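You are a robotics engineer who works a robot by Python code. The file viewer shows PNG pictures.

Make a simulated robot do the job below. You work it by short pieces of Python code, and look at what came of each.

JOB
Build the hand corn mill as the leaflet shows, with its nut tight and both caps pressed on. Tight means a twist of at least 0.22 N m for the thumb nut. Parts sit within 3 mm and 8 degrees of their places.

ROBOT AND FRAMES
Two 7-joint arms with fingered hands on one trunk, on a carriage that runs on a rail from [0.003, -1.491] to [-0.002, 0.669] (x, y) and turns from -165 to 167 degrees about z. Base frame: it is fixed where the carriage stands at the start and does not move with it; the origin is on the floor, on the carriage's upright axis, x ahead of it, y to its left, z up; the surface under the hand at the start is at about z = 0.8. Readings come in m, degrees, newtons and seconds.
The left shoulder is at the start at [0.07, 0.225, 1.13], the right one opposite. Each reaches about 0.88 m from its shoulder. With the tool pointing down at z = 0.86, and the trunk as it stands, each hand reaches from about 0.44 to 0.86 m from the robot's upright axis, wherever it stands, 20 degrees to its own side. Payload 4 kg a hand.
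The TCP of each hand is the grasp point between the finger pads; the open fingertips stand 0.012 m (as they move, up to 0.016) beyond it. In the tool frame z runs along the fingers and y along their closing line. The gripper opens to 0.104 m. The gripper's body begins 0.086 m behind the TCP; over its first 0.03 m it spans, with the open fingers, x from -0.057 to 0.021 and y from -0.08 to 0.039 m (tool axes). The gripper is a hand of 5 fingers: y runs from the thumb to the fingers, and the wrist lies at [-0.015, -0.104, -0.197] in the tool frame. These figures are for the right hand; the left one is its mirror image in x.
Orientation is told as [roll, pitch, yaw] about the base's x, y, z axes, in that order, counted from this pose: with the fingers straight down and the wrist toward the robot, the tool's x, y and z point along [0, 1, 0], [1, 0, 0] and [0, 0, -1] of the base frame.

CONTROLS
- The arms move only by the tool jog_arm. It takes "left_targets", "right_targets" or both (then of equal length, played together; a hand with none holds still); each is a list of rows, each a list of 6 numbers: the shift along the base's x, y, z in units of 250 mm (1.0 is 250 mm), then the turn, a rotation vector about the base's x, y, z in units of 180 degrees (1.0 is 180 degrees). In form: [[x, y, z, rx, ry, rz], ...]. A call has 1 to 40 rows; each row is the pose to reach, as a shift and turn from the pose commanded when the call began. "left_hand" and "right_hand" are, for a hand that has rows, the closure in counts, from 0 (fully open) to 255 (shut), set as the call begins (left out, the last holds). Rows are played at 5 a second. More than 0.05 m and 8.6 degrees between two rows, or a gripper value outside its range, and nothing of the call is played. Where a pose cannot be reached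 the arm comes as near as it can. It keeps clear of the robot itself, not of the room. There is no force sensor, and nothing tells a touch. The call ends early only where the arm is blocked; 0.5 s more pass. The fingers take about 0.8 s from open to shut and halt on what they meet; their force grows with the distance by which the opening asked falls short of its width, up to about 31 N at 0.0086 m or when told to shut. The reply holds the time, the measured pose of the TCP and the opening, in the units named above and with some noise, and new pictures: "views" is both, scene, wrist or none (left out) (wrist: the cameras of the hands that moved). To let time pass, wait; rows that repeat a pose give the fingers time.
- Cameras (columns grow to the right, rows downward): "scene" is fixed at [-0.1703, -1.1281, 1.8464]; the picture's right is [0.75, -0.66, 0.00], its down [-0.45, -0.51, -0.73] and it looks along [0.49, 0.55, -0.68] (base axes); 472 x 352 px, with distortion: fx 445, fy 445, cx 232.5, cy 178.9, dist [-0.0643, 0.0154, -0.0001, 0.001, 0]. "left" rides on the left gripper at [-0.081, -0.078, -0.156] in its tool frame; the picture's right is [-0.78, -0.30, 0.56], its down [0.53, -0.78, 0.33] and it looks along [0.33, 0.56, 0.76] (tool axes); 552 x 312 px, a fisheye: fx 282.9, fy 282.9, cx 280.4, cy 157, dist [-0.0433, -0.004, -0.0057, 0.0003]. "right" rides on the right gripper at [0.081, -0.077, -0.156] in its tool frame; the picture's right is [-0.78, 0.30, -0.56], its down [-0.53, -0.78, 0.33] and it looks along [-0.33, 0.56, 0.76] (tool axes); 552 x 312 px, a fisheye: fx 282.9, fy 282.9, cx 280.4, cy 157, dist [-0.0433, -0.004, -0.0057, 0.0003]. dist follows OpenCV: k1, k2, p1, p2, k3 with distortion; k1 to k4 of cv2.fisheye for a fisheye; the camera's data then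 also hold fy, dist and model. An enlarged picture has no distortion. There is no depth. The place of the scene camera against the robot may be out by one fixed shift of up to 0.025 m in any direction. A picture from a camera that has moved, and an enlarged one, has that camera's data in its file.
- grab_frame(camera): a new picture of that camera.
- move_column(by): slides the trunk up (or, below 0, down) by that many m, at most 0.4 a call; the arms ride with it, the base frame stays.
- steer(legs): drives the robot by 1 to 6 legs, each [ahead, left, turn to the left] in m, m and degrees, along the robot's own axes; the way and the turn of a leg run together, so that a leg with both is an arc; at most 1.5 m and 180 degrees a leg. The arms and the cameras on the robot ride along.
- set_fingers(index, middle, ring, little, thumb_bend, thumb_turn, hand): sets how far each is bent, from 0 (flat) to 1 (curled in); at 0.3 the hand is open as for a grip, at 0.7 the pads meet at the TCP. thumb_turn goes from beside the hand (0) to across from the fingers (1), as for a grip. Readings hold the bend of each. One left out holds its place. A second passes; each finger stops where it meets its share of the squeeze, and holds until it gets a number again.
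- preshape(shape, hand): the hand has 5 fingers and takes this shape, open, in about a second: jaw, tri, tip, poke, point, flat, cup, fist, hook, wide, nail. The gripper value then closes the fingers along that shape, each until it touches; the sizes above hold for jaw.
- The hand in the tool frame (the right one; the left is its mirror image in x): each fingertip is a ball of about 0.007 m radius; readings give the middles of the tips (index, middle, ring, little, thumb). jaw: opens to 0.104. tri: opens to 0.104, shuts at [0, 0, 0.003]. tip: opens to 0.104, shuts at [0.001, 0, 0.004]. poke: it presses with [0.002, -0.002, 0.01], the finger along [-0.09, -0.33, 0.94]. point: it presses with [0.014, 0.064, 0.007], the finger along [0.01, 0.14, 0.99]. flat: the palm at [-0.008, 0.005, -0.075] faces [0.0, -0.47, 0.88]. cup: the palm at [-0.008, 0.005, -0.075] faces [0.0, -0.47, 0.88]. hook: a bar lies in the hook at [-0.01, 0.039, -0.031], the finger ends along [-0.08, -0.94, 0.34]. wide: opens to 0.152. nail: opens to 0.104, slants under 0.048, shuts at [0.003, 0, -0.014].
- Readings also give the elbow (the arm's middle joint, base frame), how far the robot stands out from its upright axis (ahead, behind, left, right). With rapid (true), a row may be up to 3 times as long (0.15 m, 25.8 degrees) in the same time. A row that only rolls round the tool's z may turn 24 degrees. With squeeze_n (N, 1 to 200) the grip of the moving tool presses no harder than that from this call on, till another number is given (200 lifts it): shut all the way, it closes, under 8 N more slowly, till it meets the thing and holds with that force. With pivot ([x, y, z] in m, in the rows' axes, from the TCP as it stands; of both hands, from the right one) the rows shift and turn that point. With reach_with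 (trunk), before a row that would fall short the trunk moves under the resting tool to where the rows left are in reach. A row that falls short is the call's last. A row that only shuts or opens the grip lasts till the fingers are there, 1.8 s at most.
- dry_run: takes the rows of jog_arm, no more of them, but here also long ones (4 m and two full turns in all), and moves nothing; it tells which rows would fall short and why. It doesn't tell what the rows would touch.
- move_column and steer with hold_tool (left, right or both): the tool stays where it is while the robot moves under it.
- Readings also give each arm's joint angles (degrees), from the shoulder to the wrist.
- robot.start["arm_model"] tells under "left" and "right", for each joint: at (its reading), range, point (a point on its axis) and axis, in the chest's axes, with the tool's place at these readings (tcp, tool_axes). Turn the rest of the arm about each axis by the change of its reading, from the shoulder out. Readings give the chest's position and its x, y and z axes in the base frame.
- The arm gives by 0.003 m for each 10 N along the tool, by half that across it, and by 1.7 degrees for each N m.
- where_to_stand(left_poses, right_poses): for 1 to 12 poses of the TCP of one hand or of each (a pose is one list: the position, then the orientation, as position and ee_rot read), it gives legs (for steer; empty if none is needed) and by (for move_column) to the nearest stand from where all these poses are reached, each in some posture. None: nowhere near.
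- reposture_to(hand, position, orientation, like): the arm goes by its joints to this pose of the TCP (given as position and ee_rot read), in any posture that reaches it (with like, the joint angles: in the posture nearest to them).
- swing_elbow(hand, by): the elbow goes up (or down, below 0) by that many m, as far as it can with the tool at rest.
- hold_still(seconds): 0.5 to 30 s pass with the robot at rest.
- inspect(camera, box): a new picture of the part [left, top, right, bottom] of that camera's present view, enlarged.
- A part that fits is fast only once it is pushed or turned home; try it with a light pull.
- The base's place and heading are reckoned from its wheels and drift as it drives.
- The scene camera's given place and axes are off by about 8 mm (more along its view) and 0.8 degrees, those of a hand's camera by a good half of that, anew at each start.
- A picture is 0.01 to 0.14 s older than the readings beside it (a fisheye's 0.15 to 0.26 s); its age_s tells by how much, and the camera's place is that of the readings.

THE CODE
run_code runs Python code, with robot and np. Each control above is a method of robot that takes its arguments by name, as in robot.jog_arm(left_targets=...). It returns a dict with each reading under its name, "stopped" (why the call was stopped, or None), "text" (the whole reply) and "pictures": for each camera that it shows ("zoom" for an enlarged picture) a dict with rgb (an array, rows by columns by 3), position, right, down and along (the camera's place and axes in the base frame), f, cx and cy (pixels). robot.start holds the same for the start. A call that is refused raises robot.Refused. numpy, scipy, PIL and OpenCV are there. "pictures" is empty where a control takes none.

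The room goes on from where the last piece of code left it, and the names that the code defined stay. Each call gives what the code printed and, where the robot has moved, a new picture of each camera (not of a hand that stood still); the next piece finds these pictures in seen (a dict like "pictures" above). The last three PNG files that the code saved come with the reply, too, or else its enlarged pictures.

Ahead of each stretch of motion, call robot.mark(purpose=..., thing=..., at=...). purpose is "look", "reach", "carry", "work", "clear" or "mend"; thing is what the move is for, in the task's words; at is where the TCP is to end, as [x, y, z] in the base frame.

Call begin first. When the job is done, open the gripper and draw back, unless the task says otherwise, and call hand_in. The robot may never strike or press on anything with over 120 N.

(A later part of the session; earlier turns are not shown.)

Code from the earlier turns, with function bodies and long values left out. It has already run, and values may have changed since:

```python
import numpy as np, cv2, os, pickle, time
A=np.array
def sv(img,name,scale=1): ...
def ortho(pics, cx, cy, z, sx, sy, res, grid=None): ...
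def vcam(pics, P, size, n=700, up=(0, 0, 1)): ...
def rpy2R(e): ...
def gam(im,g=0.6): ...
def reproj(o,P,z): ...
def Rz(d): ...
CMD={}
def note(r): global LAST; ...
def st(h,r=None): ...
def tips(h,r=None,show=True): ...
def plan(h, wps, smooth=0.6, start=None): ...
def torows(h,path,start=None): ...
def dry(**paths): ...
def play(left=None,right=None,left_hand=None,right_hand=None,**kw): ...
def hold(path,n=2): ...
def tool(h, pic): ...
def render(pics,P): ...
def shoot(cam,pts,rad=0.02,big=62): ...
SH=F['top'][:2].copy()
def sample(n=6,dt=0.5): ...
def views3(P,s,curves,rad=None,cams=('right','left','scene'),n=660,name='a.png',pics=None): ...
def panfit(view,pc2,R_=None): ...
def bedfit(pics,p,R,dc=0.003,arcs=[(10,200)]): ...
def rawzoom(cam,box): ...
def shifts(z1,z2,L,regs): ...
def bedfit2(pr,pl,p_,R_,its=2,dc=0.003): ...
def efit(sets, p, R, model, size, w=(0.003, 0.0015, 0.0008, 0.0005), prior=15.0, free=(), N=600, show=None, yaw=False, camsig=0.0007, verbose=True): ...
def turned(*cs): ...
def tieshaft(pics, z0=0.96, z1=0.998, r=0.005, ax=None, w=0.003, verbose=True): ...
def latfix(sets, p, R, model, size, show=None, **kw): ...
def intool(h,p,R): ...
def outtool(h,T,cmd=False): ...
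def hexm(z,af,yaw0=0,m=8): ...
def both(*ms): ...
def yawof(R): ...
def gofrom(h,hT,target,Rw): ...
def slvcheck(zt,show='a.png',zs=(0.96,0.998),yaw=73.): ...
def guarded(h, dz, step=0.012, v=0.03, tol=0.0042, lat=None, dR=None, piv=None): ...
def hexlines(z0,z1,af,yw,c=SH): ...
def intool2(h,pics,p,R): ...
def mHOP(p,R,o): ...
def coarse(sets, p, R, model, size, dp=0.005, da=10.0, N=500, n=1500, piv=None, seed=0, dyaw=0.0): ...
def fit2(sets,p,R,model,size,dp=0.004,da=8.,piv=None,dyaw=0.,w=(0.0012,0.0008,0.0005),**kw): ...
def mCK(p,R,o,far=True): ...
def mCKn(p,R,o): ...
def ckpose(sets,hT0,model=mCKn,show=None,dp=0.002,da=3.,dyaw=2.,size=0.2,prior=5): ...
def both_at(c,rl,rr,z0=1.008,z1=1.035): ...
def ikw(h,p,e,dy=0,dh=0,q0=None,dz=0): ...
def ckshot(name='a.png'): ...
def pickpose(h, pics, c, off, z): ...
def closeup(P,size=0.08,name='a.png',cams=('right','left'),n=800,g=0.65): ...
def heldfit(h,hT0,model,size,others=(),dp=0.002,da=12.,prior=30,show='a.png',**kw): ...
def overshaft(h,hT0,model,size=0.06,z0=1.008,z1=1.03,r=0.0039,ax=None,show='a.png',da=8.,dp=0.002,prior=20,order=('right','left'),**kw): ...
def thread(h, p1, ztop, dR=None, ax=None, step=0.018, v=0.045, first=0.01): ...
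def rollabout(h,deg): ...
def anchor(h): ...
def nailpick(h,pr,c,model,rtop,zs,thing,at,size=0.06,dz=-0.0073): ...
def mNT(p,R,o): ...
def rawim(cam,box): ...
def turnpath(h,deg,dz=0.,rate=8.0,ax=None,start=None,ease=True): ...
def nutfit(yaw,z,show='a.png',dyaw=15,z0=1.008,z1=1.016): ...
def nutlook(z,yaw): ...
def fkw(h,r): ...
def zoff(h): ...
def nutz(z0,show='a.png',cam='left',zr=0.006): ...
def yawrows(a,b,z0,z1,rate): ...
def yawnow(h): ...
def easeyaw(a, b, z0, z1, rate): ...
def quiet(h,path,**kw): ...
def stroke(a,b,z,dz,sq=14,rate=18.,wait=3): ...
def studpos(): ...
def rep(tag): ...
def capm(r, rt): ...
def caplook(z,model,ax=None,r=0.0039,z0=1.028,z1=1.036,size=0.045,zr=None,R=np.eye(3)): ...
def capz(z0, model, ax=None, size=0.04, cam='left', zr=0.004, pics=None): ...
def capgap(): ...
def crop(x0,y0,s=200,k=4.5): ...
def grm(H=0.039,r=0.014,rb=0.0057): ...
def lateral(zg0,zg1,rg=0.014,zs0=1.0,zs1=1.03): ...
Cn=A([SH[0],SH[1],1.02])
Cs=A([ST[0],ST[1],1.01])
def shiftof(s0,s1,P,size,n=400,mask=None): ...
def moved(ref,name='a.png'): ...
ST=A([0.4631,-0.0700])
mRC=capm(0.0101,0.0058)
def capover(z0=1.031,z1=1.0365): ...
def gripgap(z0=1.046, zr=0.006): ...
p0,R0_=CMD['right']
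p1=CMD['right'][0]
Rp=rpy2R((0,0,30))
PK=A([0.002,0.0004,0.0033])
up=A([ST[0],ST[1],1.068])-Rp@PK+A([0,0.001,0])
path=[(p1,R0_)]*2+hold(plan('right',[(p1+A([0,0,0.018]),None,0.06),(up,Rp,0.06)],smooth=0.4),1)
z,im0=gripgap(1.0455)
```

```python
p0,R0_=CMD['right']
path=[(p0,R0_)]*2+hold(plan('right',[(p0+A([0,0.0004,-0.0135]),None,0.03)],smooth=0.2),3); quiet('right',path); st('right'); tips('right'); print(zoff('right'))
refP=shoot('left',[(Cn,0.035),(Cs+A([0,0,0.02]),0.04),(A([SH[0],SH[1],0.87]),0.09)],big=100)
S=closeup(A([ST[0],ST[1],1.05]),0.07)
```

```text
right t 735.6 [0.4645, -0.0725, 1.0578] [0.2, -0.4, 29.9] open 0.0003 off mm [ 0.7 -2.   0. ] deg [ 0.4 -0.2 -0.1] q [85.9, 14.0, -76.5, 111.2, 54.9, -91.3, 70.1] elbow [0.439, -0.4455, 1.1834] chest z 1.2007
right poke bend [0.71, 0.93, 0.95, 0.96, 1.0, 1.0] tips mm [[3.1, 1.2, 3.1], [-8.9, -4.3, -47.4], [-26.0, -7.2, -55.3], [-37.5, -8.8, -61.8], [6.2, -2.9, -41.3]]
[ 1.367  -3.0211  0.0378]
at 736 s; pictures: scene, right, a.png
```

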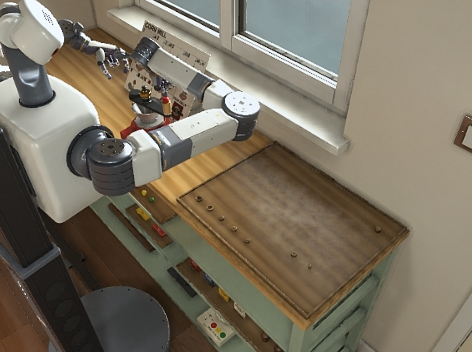

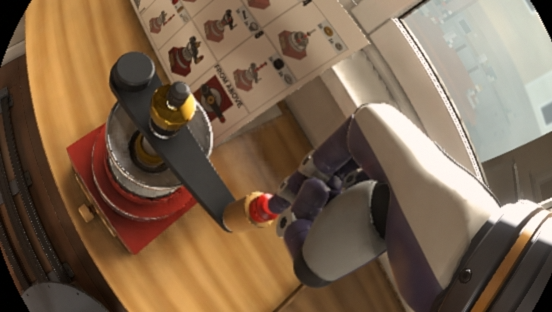

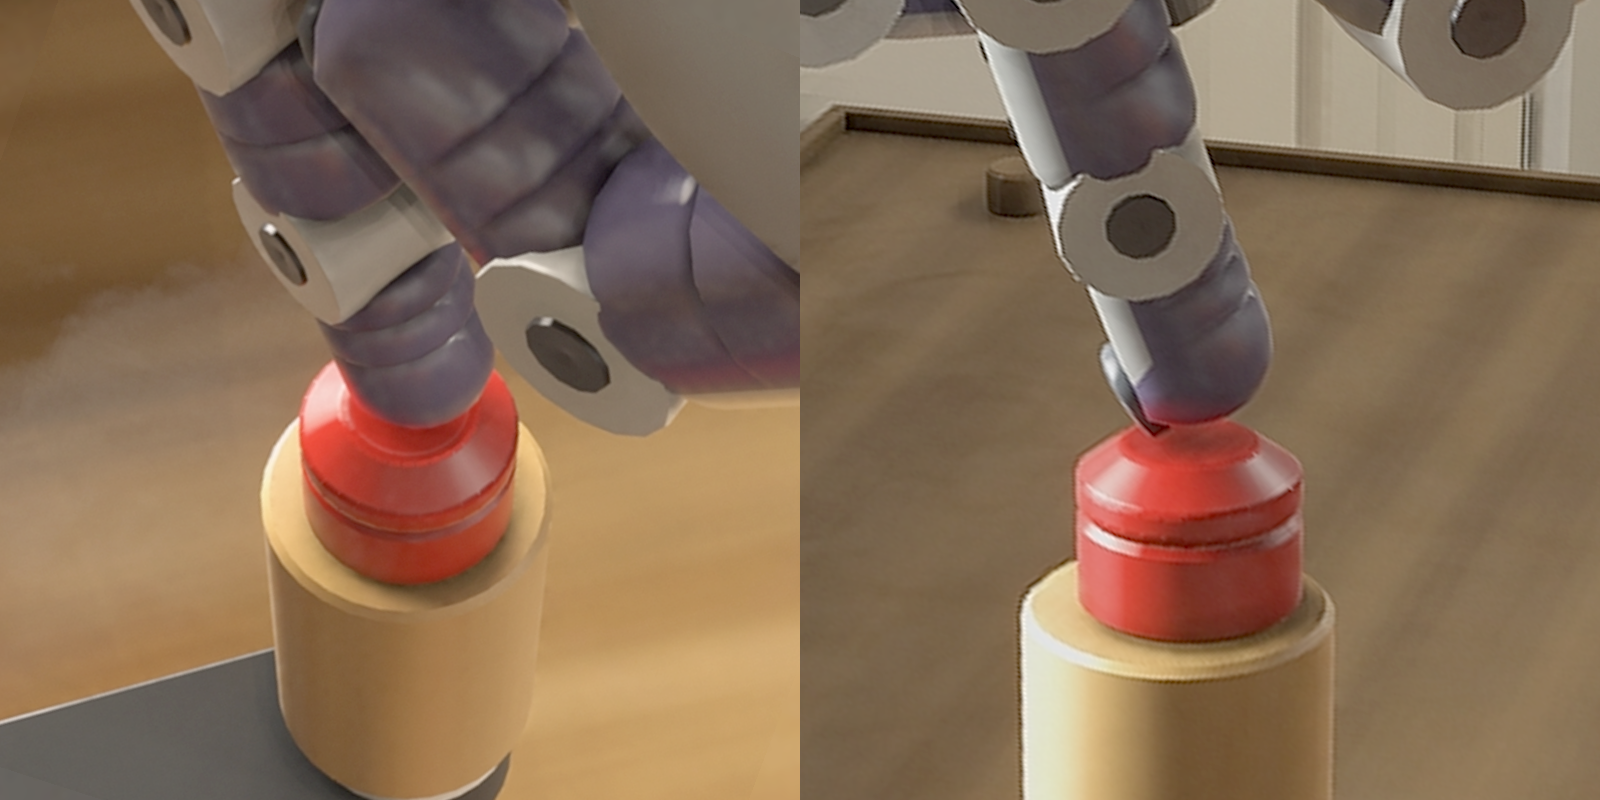

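```python
def tipcheck(ref):
    s=shoot('left',[(Cn,0.035),(Cs+A([0,0,0.02]),0.04),(A([SH[0],SH[1],0.87]),0.09)],big=100)
    for nm,P,sz in [('nut',[SH[0],SH[1],1.02],0.03),('grip foot',[ST[0],ST[1],0.995],0.034),('red cap',[ST[0]-0.001,ST[1]+0.004,1.036],0.016),('weight',[0.445,0.085,0.995],0.04),('tray rim',[0.43,-0.33,0.815],0.08),('base',[0.46,0.11,0.86],0.06)]:
        d,a,m=shiftof(ref,s,A(P,float),sz); print('  ',nm,'mm',d.round(2),'mrad',a.round(2),round(m,2))
    return s
pP,RP=CMD['right']
path=hold(plan('right',[(pP+A([0,0.0008,-0.0085]),None,0.012)],smooth=0.2),3)
r=note(robot.jog_arm(right_targets=torows('right',path))); CMD['right']=path[-1]; print(r.get('stopped')); st('right'); tips('right'); print(zoff('right'))
s=tipcheck(refP)
z,im0=gripgap(1.0450); sv(im0,'a.png')
```

```text
None
right t 737.7 [0.4637, -0.0716, 1.0545] [0.1, -0.5, 29.8] open 0.0003 off mm [-0.1 -1.9  5.2] deg [ 0.3 -0.4 -0.2] q [85.6, 13.5, -76.7, 110.8, 54.4, -91.2, 70.2] elbow [0.4429, -0.4437, 1.1773] chest z 1.2019
right poke bend [0.72, 0.93, 0.95, 0.96, 1.0, 1.0] tips mm [[3.1, -2.0, 1.5], [-8.9, -4.3, -47.4], [-26.0, -7.2, -55.3], [-37.5, -8.8, -61.8], [6.2, -2.9, -41.3]]
[ 0.0925 -1.5064  6.3846]
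   nut mm [-1.05  0.52] mrad [-3.69  1.84] 0.99
   grip foot mm [0.34 0.85] mrad [0.88 2.2 ] 0.99
   red cap mm [0.32 0.84] mrad [0.88 2.31] 0.99
   weight mm [-1.5  0.3] mrad [-5.67  1.13] 0.97
   tray rim mm [-0.8 -0.2] mrad [-1.15 -0.29] 0.91
   base mm [-0.9  0.3] mrad [-2.45  0.82] 0.98
coarse [ 0.464  -0.0683  1.0308] [0. 0. 1.] score 0.699
cap top 1.0451 side 1.1 score 0.41
cap top over grip top mm 16.15
at 738 s; pictures: scene, a.png
```

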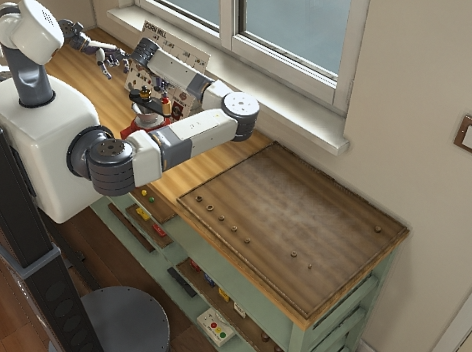

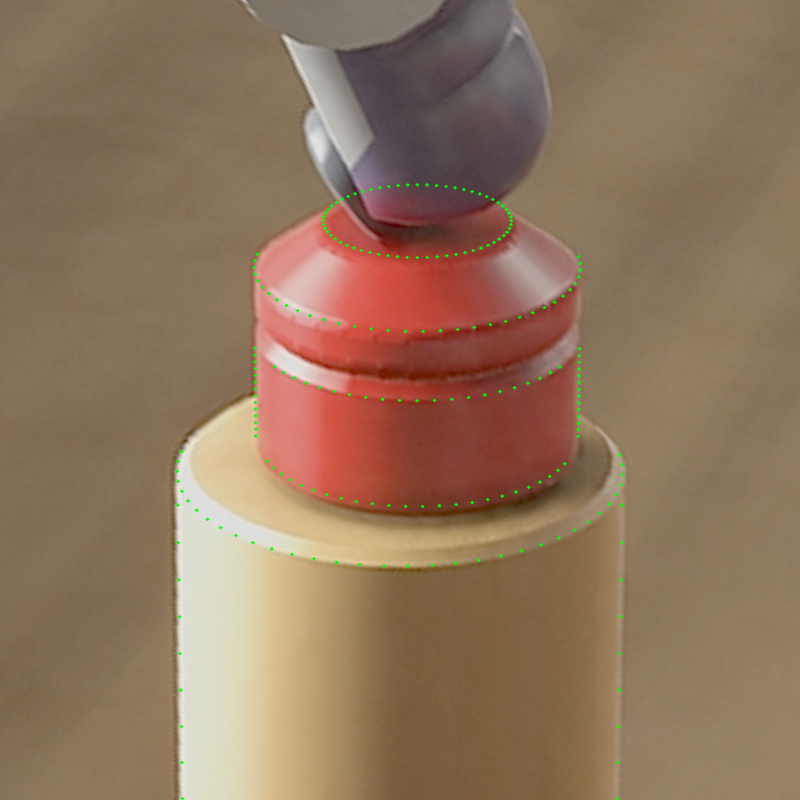

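```python
p0,R0_=CMD['right']
path=hold(plan('right',[(p0+A([0.0020,0.0009,-0.0042]),None,0.010)],smooth=0.2),3)
r=note(robot.jog_arm(right_targets=torows('right',path))); CMD['right']=path[-1]; print(r.get('stopped')); st('right'); tips('right'); print(zoff('right'))
s=tipcheck(refP)
z,im0=gripgap(1.0450); sv(im0,'a.png')
```

```text
None
right t 739.3 [0.4672, -0.0701, 1.0541] [0.2, -0.6, 29.8] open 0.0003 off mm [ 1.4 -1.3  9. ] deg [ 0.5 -0.4 -0.2] q [85.3, 13.5, -76.9, 110.4, 53.9, -90.8, 70.1] elbow [0.4402, -0.443, 1.1772] chest z 1.2019
right poke bend [0.74, 0.93, 0.95, 0.96, 1.0, 1.0] tips mm [[4.9, -6.9, 0.9], [-8.9, -4.3, -47.4], [-26.0, -7.2, -55.3], [-37.5, -8.8, -61.8], [6.2, -2.9, -41.3]]
[ 1.3919 -0.9597  9.023 ]
   nut mm [-0.45  0.38] mrad [-1.58  1.32] 0.99
   grip foot mm [4.08 1.44] mrad [10.58  3.75] 0.99
   red cap mm [4.2  1.32] mrad [11.56  3.63] 0.98
   weight mm [-1.4  0.2] mrad [-5.29  0.76] 0.91
   tray rim mm [-0.2  0. ] mrad [-0.29  0.  ] 0.96
   base mm [-0.3  0.3] mrad [-0.82  0.82] 0.98
coarse [ 0.4602 -0.0695  1.0293] [-0.001  0.     1.   ] score 0.652
cap top 1.0451 side 1.2 score 0.39
cap top over grip top mm 16.1
at 739 s; pictures: scene, right, a.png
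```

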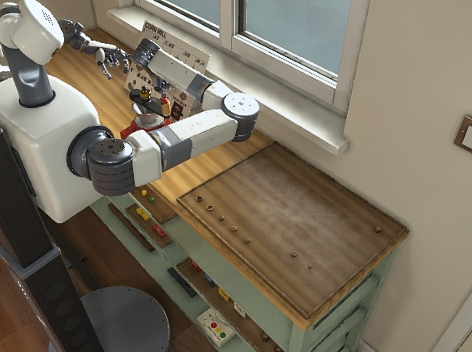

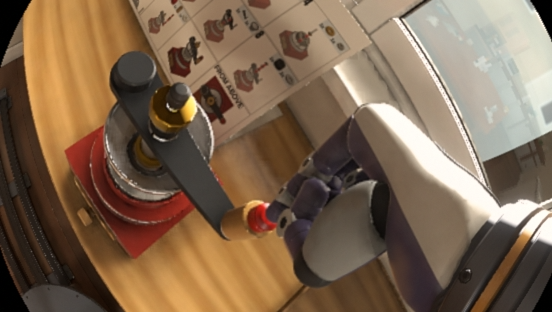

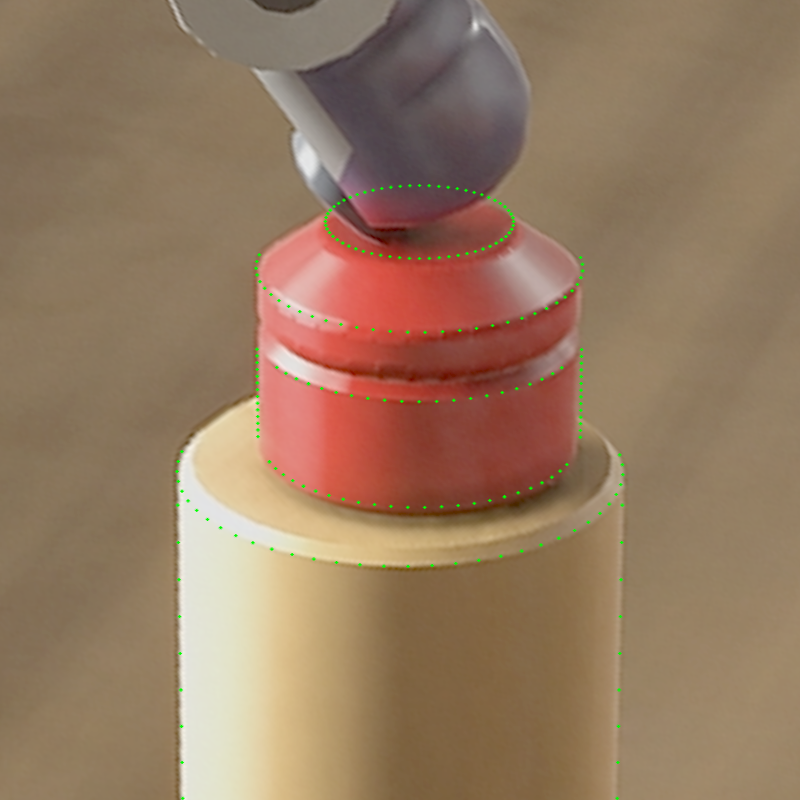

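```python
p0,R0_=CMD['right']
robot.mark(purpose='work',thing='red cap',at=[float(ST[0]),float(ST[1]),1.043])
path=hold(plan('right',[(p0+A([0.0008,0.0003,0.0105]),None,0.012),(p0+A([-0.002,0.0005,0.024]),rpy2R((0,-1.5,30)),0.06)],smooth=0.2),1)
r=note(robot.jog_arm(right_targets=torows('right',path))); CMD['right']=path[-1]
r=note(robot.preshape(shape='tri',hand='right')); st('right'); tips('right'); print(zoff('right'))
s=tipcheck(refP)
z,im0=gripgap(1.0450); sv(im0,'b.png')
S=closeup(A([ST[0],ST[1],1.04]),0.07)
```

```text
right t 742.3 [0.464, -0.071, 1.07] [0.2, -1.8, 29.9] open 0.0949 off mm [ 0.2 -2.7  0.9] deg [ 0.3 -0.2 -0.1] q [86.6, 13.5, -75.6, 111.6, 54.5, -92.1, 70.4] elbow [0.4373, -0.4431, 1.185] chest z 1.2015
right tri bend [0.32, 0.34, 0.95, 0.96, 0.34, 0.98] tips mm [[9.0, 54.6, 4.5], [-9.2, 54.2, 3.6], [-26.0, -7.2, -55.3], [-37.5, -8.8, -61.8], [0.8, -56.2, 1.8]]
[ 0.2106 -3.1042  1.0012]
   nut mm [0.08 0.15] mrad [0.26 0.53] 0.98
   grip foot mm [5.36 0.85] mrad [13.88  2.2 ] 0.99
   red cap mm [4.8  0.68] mrad [13.21  1.87] 0.96
   weight mm [-1.6  0. ] mrad [-6.05  0.  ] 0.9
   tray rim mm [0.2 0. ] mrad [0.29 0.  ] 0.94
   base mm [0.15 0.15] mrad [0.41 0.41] 0.99
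coarse [ 0.4593 -0.0697  1.0299] [-0.     0.001  1.   ] score 0.689
cap top 1.0449 side 1.1 score 0.48
cap top over grip top mm 15.9
at 742 s; pictures: scene, right, b.png, a.png
```

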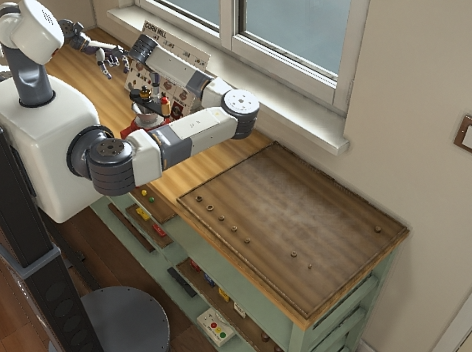

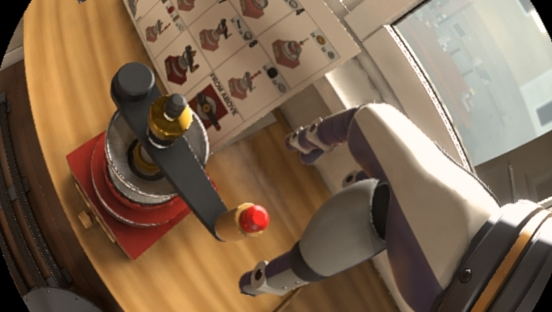

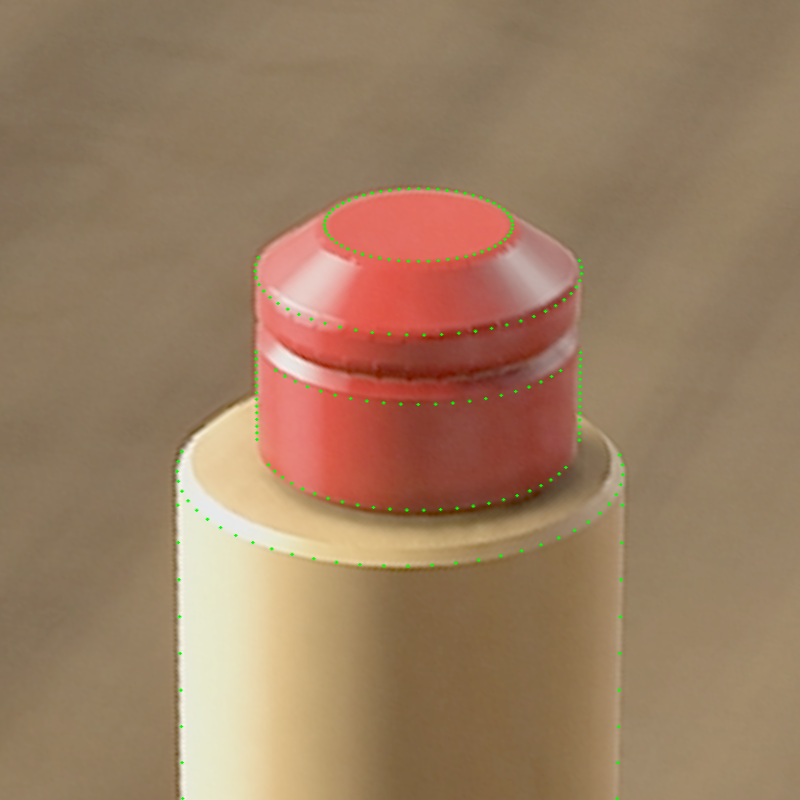

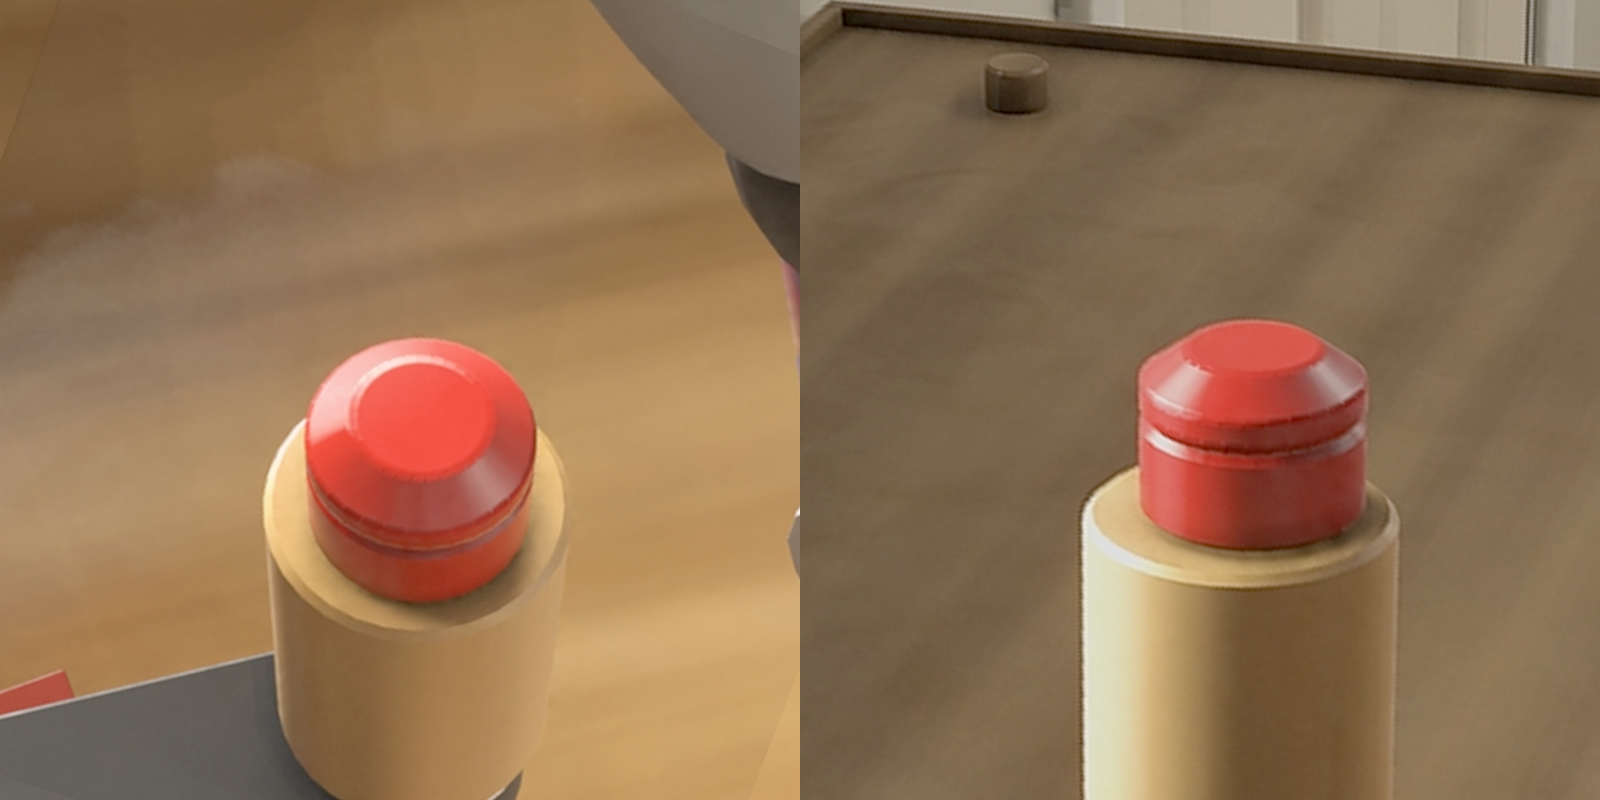

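```python
q=shoot('right',[(A([0.458,-0.071,1.04]),0.03)],big=100); pt_,Rt_=tool('right',q[0]); zo=zoff('right')/1000; zt=1.0455+pt_[2]-(CMD['right'][0][2]+zo[2])
p,R=fit2([q],A([0.4584,-0.0706,zt]),np.eye(3),mRC,0.06,dp=0.004,da=0.1,prior=0.1); p=reproj(q[0]['position'],p,zt); d=p-pt_; print('cap from tool',d*1000)
Rg=rpy2R((0,-1.5,30)); pg=CMD['right'][0]+d-Rg@A([0.0003,0.0006,-0.004])+A([0,-0.0008,0]); pg[2]=1.0410; print(pg)
path=hold(plan('right',[(A([pg[0],pg[1],1.058]),Rg,0.03),(pg,None,0.035)],smooth=0.2),3)
play(right=path,right_hand=168); tips('right'); print(zoff('right'))
S=closeup(A([0.4584,-0.0706,1.04]),0.07)
```

```text
coarse [ 0.4607 -0.0713  1.0402] [-0.001 -0.001  1.   ] score 0.651
efit p [ 0.4607 -0.0713  1.0403] rpy [ 0.1 -0.  -0. ] axis [-0.    -0.001  1.   ] sd [0.4 0.1 0.7] [0.1 0.1 0. ] cam shift mm [] n 162
cap from tool [ -5.0216  -0.5352 -24.6012]
[ 0.4585 -0.0702  1.041 ]
right t 744.4 [0.4591, -0.0722, 1.0412] [0.2, -1.8, 29.9] open 0.0335 off mm [ 0.6 -2.   0.2] deg [ 0.3 -0.2 -0.1] q [84.9, 14.1, -78.6, 113.3, 51.9, -90.5, 72.6] elbow [0.4433, -0.446, 1.1734] chest z 1.1973
right tri bend [0.56, 0.57, 0.95, 0.96, 0.58, 1.0] tips mm [[7.5, 23.9, 3.8], [-9.1, 23.6, 4.2], [-25.5, -6.3, -56.2], [-35.7, -7.9, -61.9], [0.2, -25.4, 3.4]]
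[-0.1772 -2.1672 -0.3511]
at 744 s; pictures: scene, right, a.png
```

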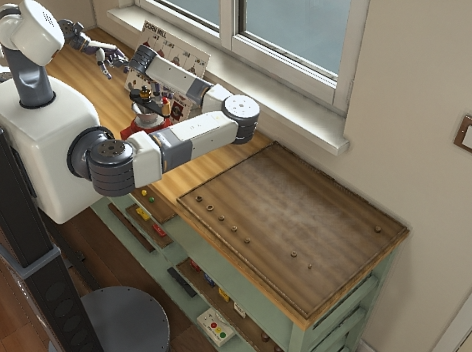

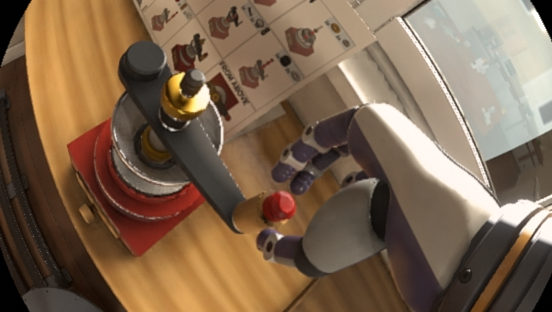

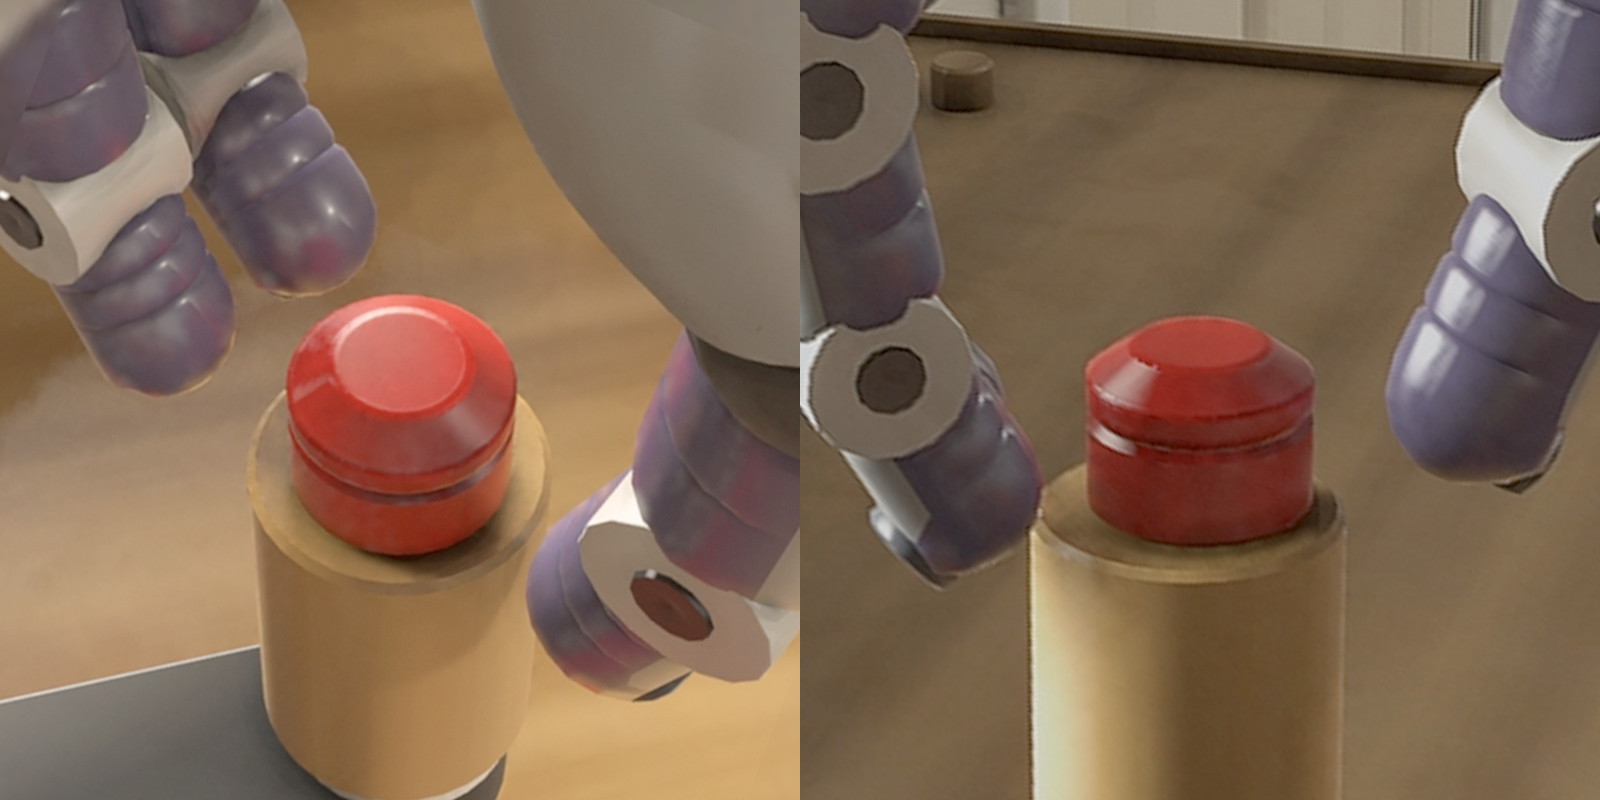

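```python
p0,R0_=CMD['right']
play(right=[(p0+A([0,0,0.0003]),R0_)]*7,right_hand=255,squeeze_n=3); tips('right')
z,im0=gripgap(1.0450)
p0,R0_=CMD['right']
path=hold(plan('right',[(p0+A([0,0,0.006]),None,0.008)],smooth=0.2),3); quiet('right',path); st('right'); tips('right'); print(zoff('right'))
z,im1=gripgap(1.047); sv(np.hstack([im0,im1]),'a.png')
```

```text
right t 746.6 [0.4594, -0.0717, 1.0415] [0.2, -1.8, 29.9] open 0.0099 off mm [ 0.9 -1.5  0.2] deg [ 0.3 -0.2 -0.1] q [84.9, 14.0, -78.5, 113.2, 51.9, -90.5, 72.5] elbow [0.4403, -0.4447, 1.1736] chest z 1.1973
right tri bend [0.65, 0.66, 0.98, 0.99, 0.65, 1.0] tips mm [[9.8, 12.0, 4.5], [-9.2, 13.1, 3.6], [-24.9, -7.0, -59.2], [-37.0, -6.9, -66.5], [0.7, -15.9, 2.6]]
coarse [ 0.4588 -0.0713  1.0292] [0. 0. 1.] score 0.489
cap top 1.0449 side 0.5 score 0.36
cap top over grip top mm 15.9
right t 748.3 [0.4586, -0.0716, 1.045] [0.2, -1.8, 29.9] open 0.0094 off mm [ 0.1 -1.4 -2.3] deg [ 0.3 -0.2 -0.1] q [85.3, 14.0, -78.1, 113.2, 52.5, -90.8, 72.3] elbow [0.4417, -0.4468, 1.174] chest z 1.1973
right tri bend [0.64, 0.66, 0.98, 0.99, 0.66, 1.0] tips mm [[10.3, 12.5, 4.8], [-9.3, 12.1, 3.6], [-24.9, -7.0, -59.2], [-37.0, -6.9, -66.5], [0.7, -15.9, 2.6]]
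[-0.3758 -1.6542 -2.4097]
coarse [ 0.459  -0.0699  1.0306] [-0. -0.  1.] score 0.564
cap top 1.0451 side 0.5 score 0.35
cap top over grip top mm 16.05
at 748 s; pictures: scene, right, a.png
```

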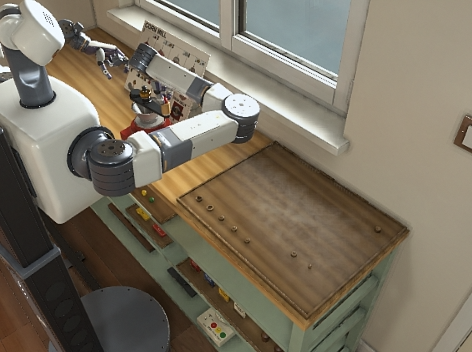

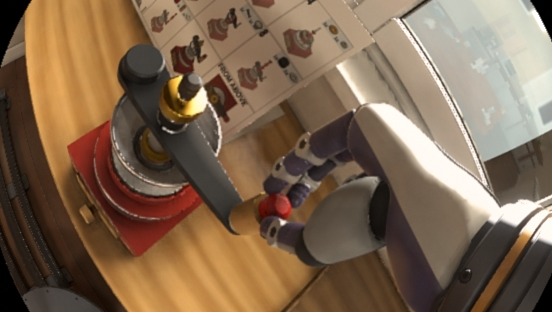

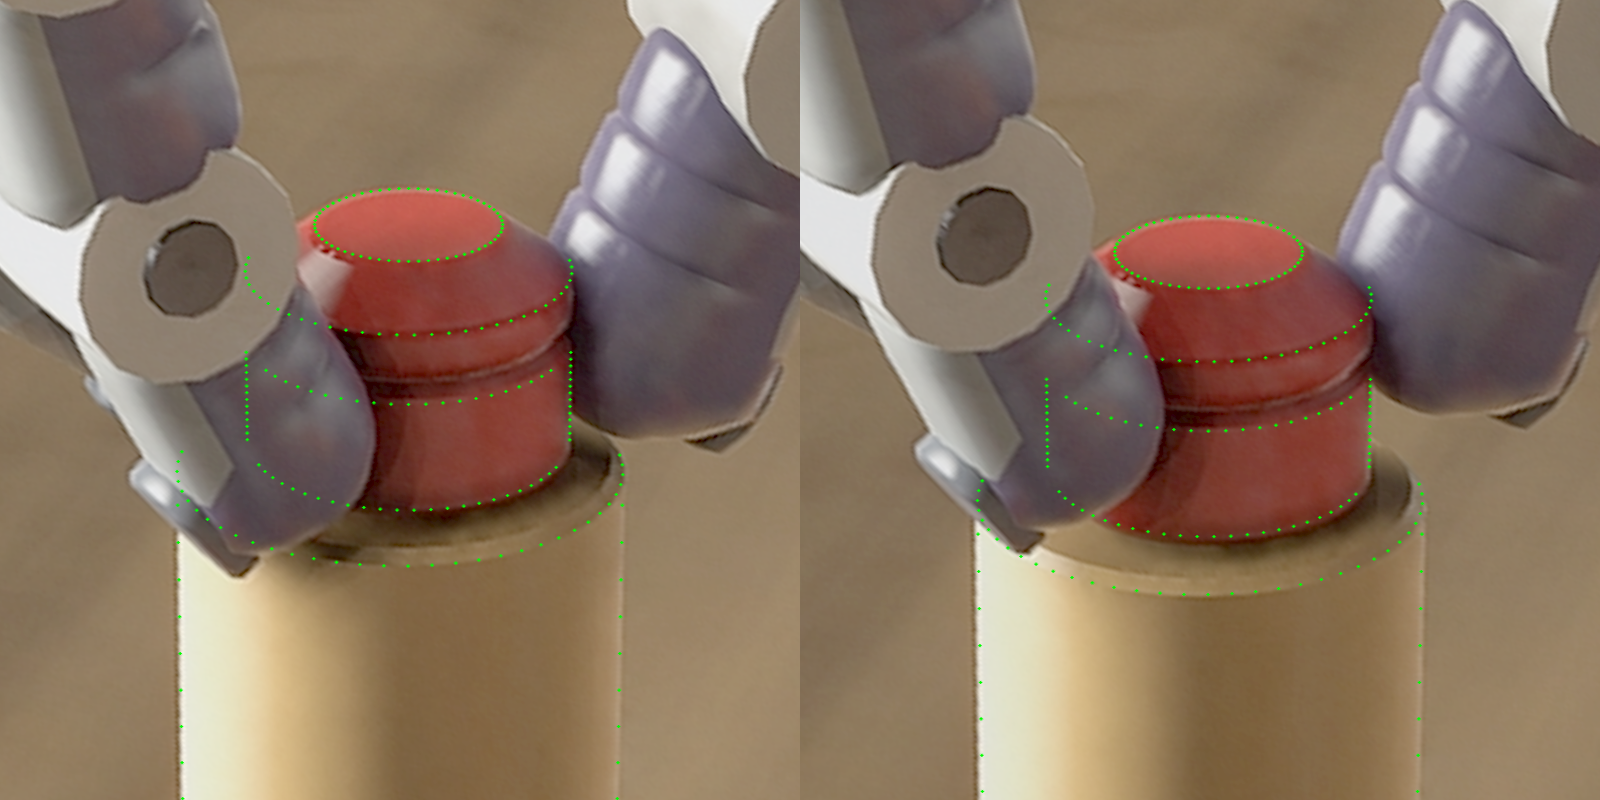

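```python
qR=shoot('right',[(A([SH[0],SH[1],0.86]),0.10),(A([0.455,-0.02,0.986]),0.07),(A([SH[0],SH[1]+0.04,0.99]),0.04)],big=70)
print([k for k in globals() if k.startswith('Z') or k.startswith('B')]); 
for k in ('ZB','BZ','BASE','BY'):
    if k in globals(): print(k,globals()[k])
a=ortho(qR,0.45,0.01,0.9862,0.18,0.24,0.00025,grid=0.02)
b=ortho(qR,0.43,0.03,0.862,0.18,0.24,0.00025,grid=0.02)
sv(np.hstack([gam(a,0.6),gam(b,0.6)]),'a.png')
```

```text
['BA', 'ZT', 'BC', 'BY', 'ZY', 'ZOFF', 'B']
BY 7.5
at 748 s; pictures: a.png
```

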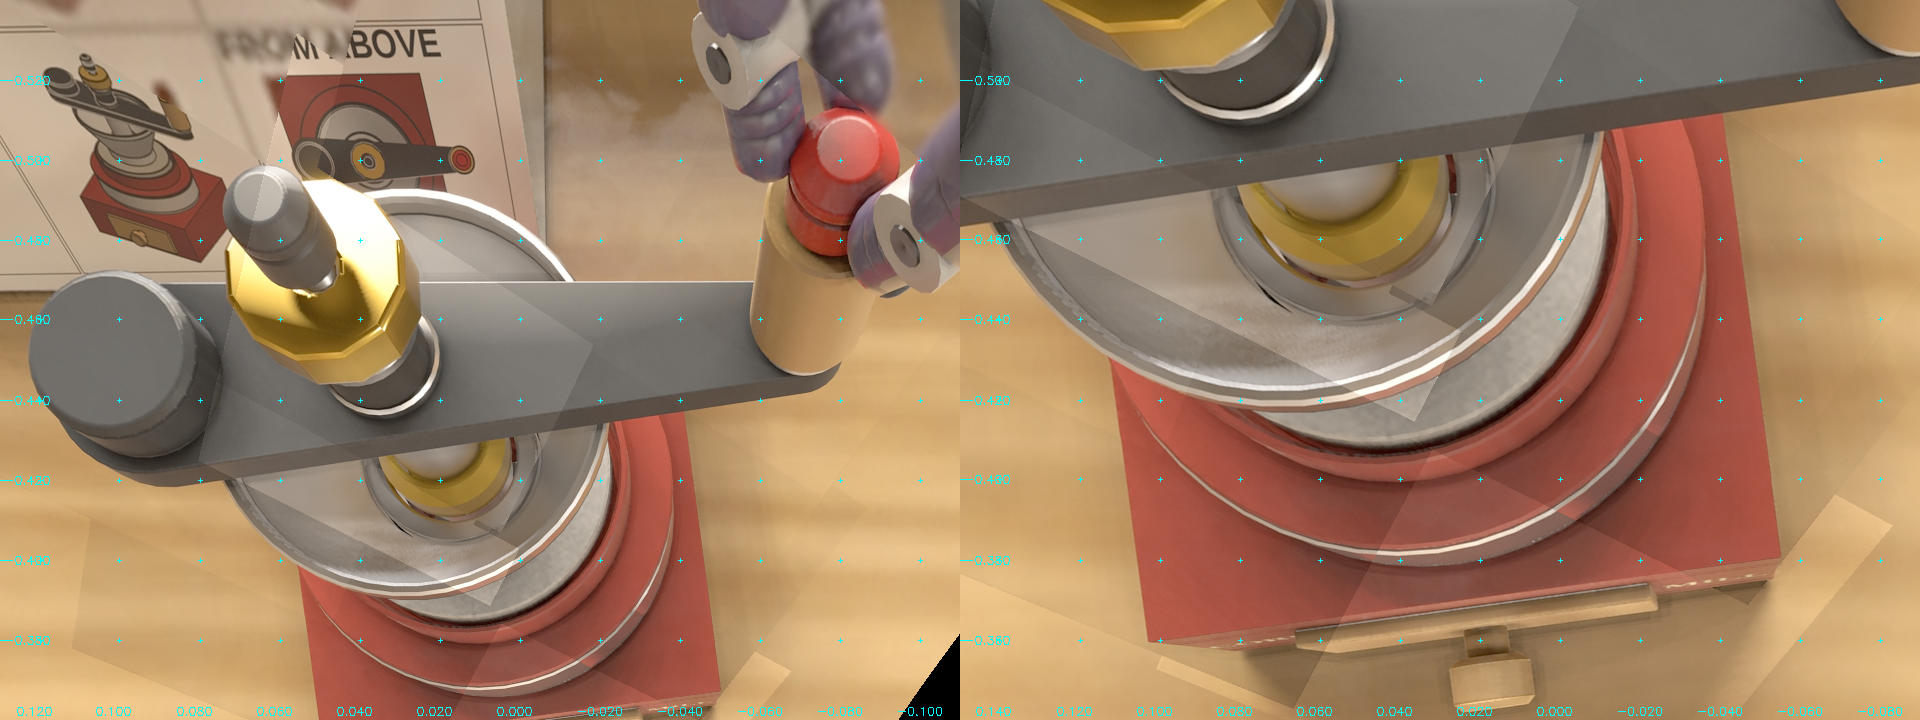

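```python
def edgeang(pics,z,p0,p1,w=0.003):
    p0=A(p0,float); p1=A(p1,float); d=p1-p0; L=np.linalg.norm(d); d/=L; n=A([-d[1],d[0]]); t=np.linspace(0,L,80); s=np.arange(-w,w,0.0001)
    P=p0+t[:,None,None]*d+s[None,:,None]*n; im=render(pics,np.dstack([P,np.full(P.shape[:2],z)])); g=cv2.GaussianBlur(np.sqrt(im.astype(np.float32)+6),(0,0),1.5)
    E=np.linalg.norm(np.gradient(g,axis=1),axis=-1); E=np.sqrt(E)
    b=max((np.mean([np.interp(a+(c-a)*ti/L,s,E[i]) for i,ti in enumerate(t)]),a,c) for a in s[::1] for c in s[::2] if abs(a-c)<0.005)
    q0=p0+b[1]*n; q1=p1+b[2]*n; return np.degrees(np.arctan2((q1-q0)[0],-(q1-q0)[1])),q0,q1
def crankang(pics,guess=4.3):
    R=Rz(guess)[:2,:2]; c=A(SH[:2]); out=[]
    for sgn,ya,yb in ((1,-0.035,-0.085),(-1,0.035,-0.085)):
        hw=lambda y: 0.0190+0.0724*y
        a,q0,q1=edgeang(pics,0.9862,c+R@A([sgn*hw(ya),ya]),c+R@A([sgn*hw(yb),yb]),w=0.0028); out.append(a)
    print('crank edges',np.round(out,2),'axis',round(float(np.mean(out)),2)); return np.mean(out)
print('base',edgeang(qR,0.862,(0.3605,0.098),(0.3795,-0.05))[0]); crankang(qR)
robot.mark(purpose='work',thing='crank',at=[0.464,-0.0695,1.0445])
p0,R0_=CMD['right']
path=[(p0+A([0,0,-0.0025]),R0_)]*2+hold(plan('right',[(p0+A([0.0063,0.0012,-0.0025]),None,0.008)],smooth=0.2,start=(p0+A([0,0,-0.0025]),R0_)),4)
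quiet('right',path,right_hand=255,squeeze_n=9); st('right'); tips('right'); print(zoff('right'))
s=tipcheck(refP)
qR=shoot('right',[(A([SH[0],SH[1],0.86]),0.10),(A([0.455,-0.02,0.986]),0.07),(A([SH[0],SH[1]+0.04,0.99]),0.04)],big=70)
print('base',edgeang(qR,0.862,(0.3605,0.098),(0.3795,-0.05))[0]); crankang(qR,7.0)
sv(gam(ortho(qR,0.45,0.01,0.9862,0.18,0.24,0.0002,grid=0.02),0.6),'a.png')
```

```text
base 7.661105245003928
crank edges [0.04 8.44] axis 4.24
right t 750.8 [0.4648, -0.0692, 1.0446] [0.0, -1.6, 30.2] open 0.0098 off mm [ 0.  -0.2 -0.2] deg [ 0.1 -0.1  0.2] q [85.2, 14.0, -78.0, 111.9, 52.5, -90.1, 71.1] elbow [0.4407, -0.4465, 1.1743] chest z 1.1973
right tri bend [0.66, 0.68, 1.0, 1.0, 0.65, 1.0] tips mm [[9.3, 11.6, 4.5], [-8.9, 11.0, 2.7], [-24.7, -4.3, -65.2], [-37.3, -5.9, -70.1], [0.7, -15.9, 2.6]]
[-0.4602 -1.0921 -0.0427]
   nut mm [-0.68 -0.15] mrad [-2.37 -0.53] 0.99
   grip foot mm [ 0.94 -0.08] mrad [ 2.42 -0.22] 0.98
   red cap mm [-0.24  0.  ] mrad [-0.66  0.  ] 0.44
   weight mm [-1.5 -0.1] mrad [-5.67 -0.38] 0.97
   tray rim mm [-1.2 -0.8] mrad [-1.73 -1.15] 0.96
   base mm [-0.15 -0.3 ] mrad [-0.41 -0.82] 0.99
base 7.661105245003928
crank edges [ 2.4  10.66] axis 6.53
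at 751 s; pictures: scene, right, a.png
```

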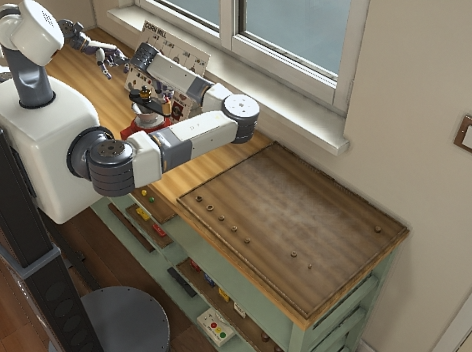

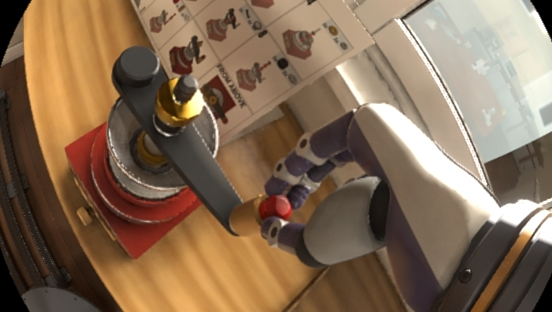

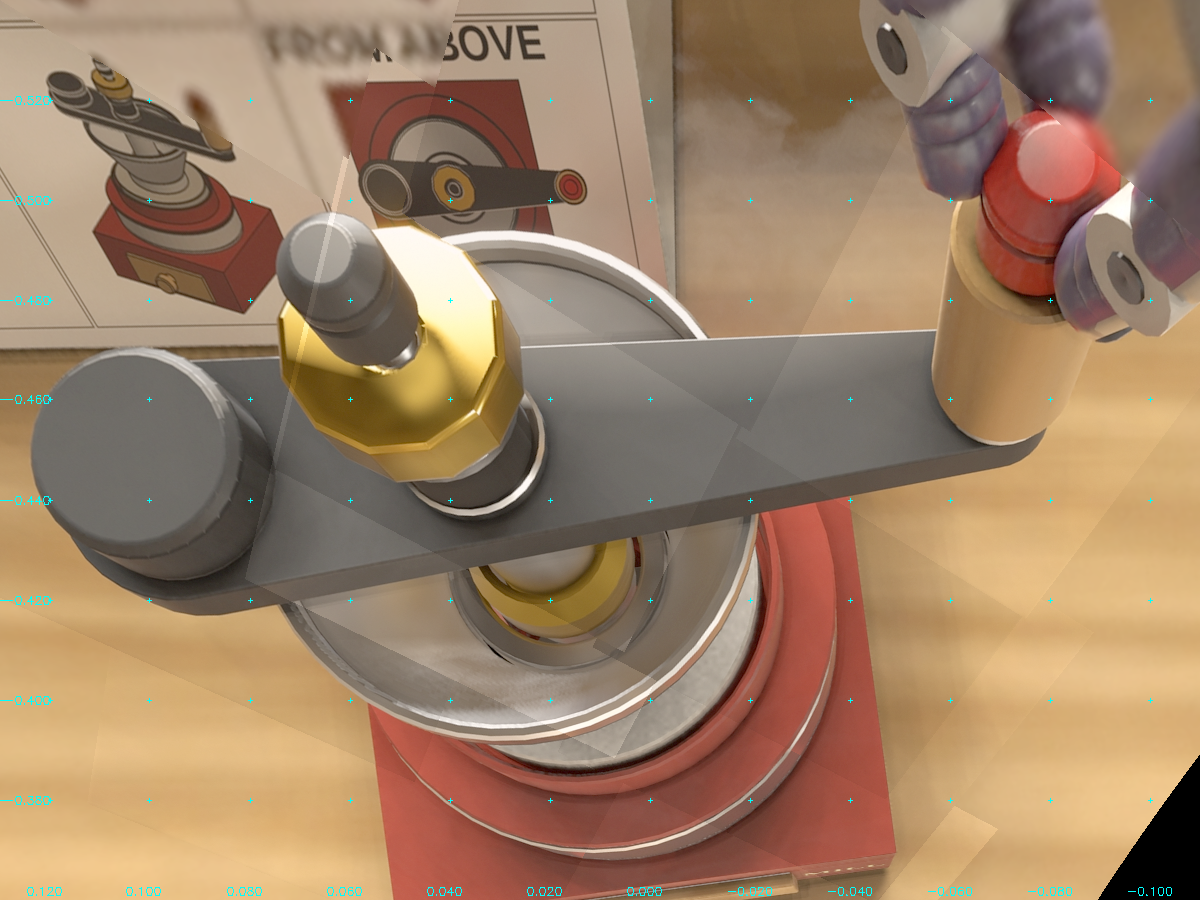

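```python
p0,R0_=CMD['right']
path=hold(plan('right',[(p0+A([0.002,0.0003,0]),None,0.008)],smooth=0.2),2); quiet('right',path)
p1=CMD['right'][0]
wps=[(p1+A([0,0,0.03]),None,0.08),(A([0.475,-0.11,1.10]),(0,0,28),0.13),(A([0.47,-0.21,1.10]),(0,0,25),0.15)]
path=[(p1,R0_)]*2+hold(plan('right',wps),3)
if dry(right=path):
    robot.mark(purpose='clear',thing='red cap',at=[0.47,-0.21,1.10])
    play(right=path,right_hand=120,squeeze_n=200); tips('right')
    s=tipcheck(refP)
    qR=shoot('right',[(A([SH[0],SH[1],0.86]),0.10),(A([0.455,-0.02,0.986]),0.07),(A([SH[0],SH[1]+0.04,0.99]),0.04),(A([ST[0],ST[1],1.02]),0.035)],big=70)
    print('base',edgeang(qR,0.862,(0.3605,0.098),(0.3795,-0.05))[0]); crankang(qR,7.3)
    sv(np.hstack([gam(vcam(x,A([0.452,0.01,0.935]),0.32,950)['rgb'],0.65) for x in (qR,s)]),'a.png')
```

```text
dry right 16 every row is in reach
right t 756.3 [0.4713, -0.2108, 1.102] [0.1, -0.1, 25.3] open 0.055 off mm [ 1.3 -0.8  2. ] deg [ 0.1 -0.   0.3] q [88.3, 35.9, -68.1, 125.3, 65.9, -94.5, 66.4] elbow [0.4082, -0.5725, 1.1953] chest z 1.1972
right tri bend [0.48, 0.49, 0.95, 0.96, 0.49, 1.0] tips mm [[8.6, 35.1, 3.9], [-8.2, 33.3, 3.8], [-24.4, -8.2, -55.8], [-36.6, -7.8, -62.1], [0.6, -35.9, 2.9]]
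   nut mm [-0.15 -0.15] mrad [-0.53 -0.53] 0.98
   grip foot mm [ 0.85 -0.26] mrad [ 2.2  -0.66] 0.98
   red cap mm [ 0.32 -0.24] mrad [ 0.88 -0.66] 0.98
   weight mm [-0.9 -0.1] mrad [-3.4  -0.38] 0.98
   tray rim mm [-0.8 -0.8] mrad [-1.15 -1.15] 0.98
   base mm [ 0.15 -0.15] mrad [ 0.41 -0.41] 0.97
base 7.737898258084377
crank edges [ 2.7  10.96] axis 6.83
at 756 s; pictures: scene, right, a.png
```

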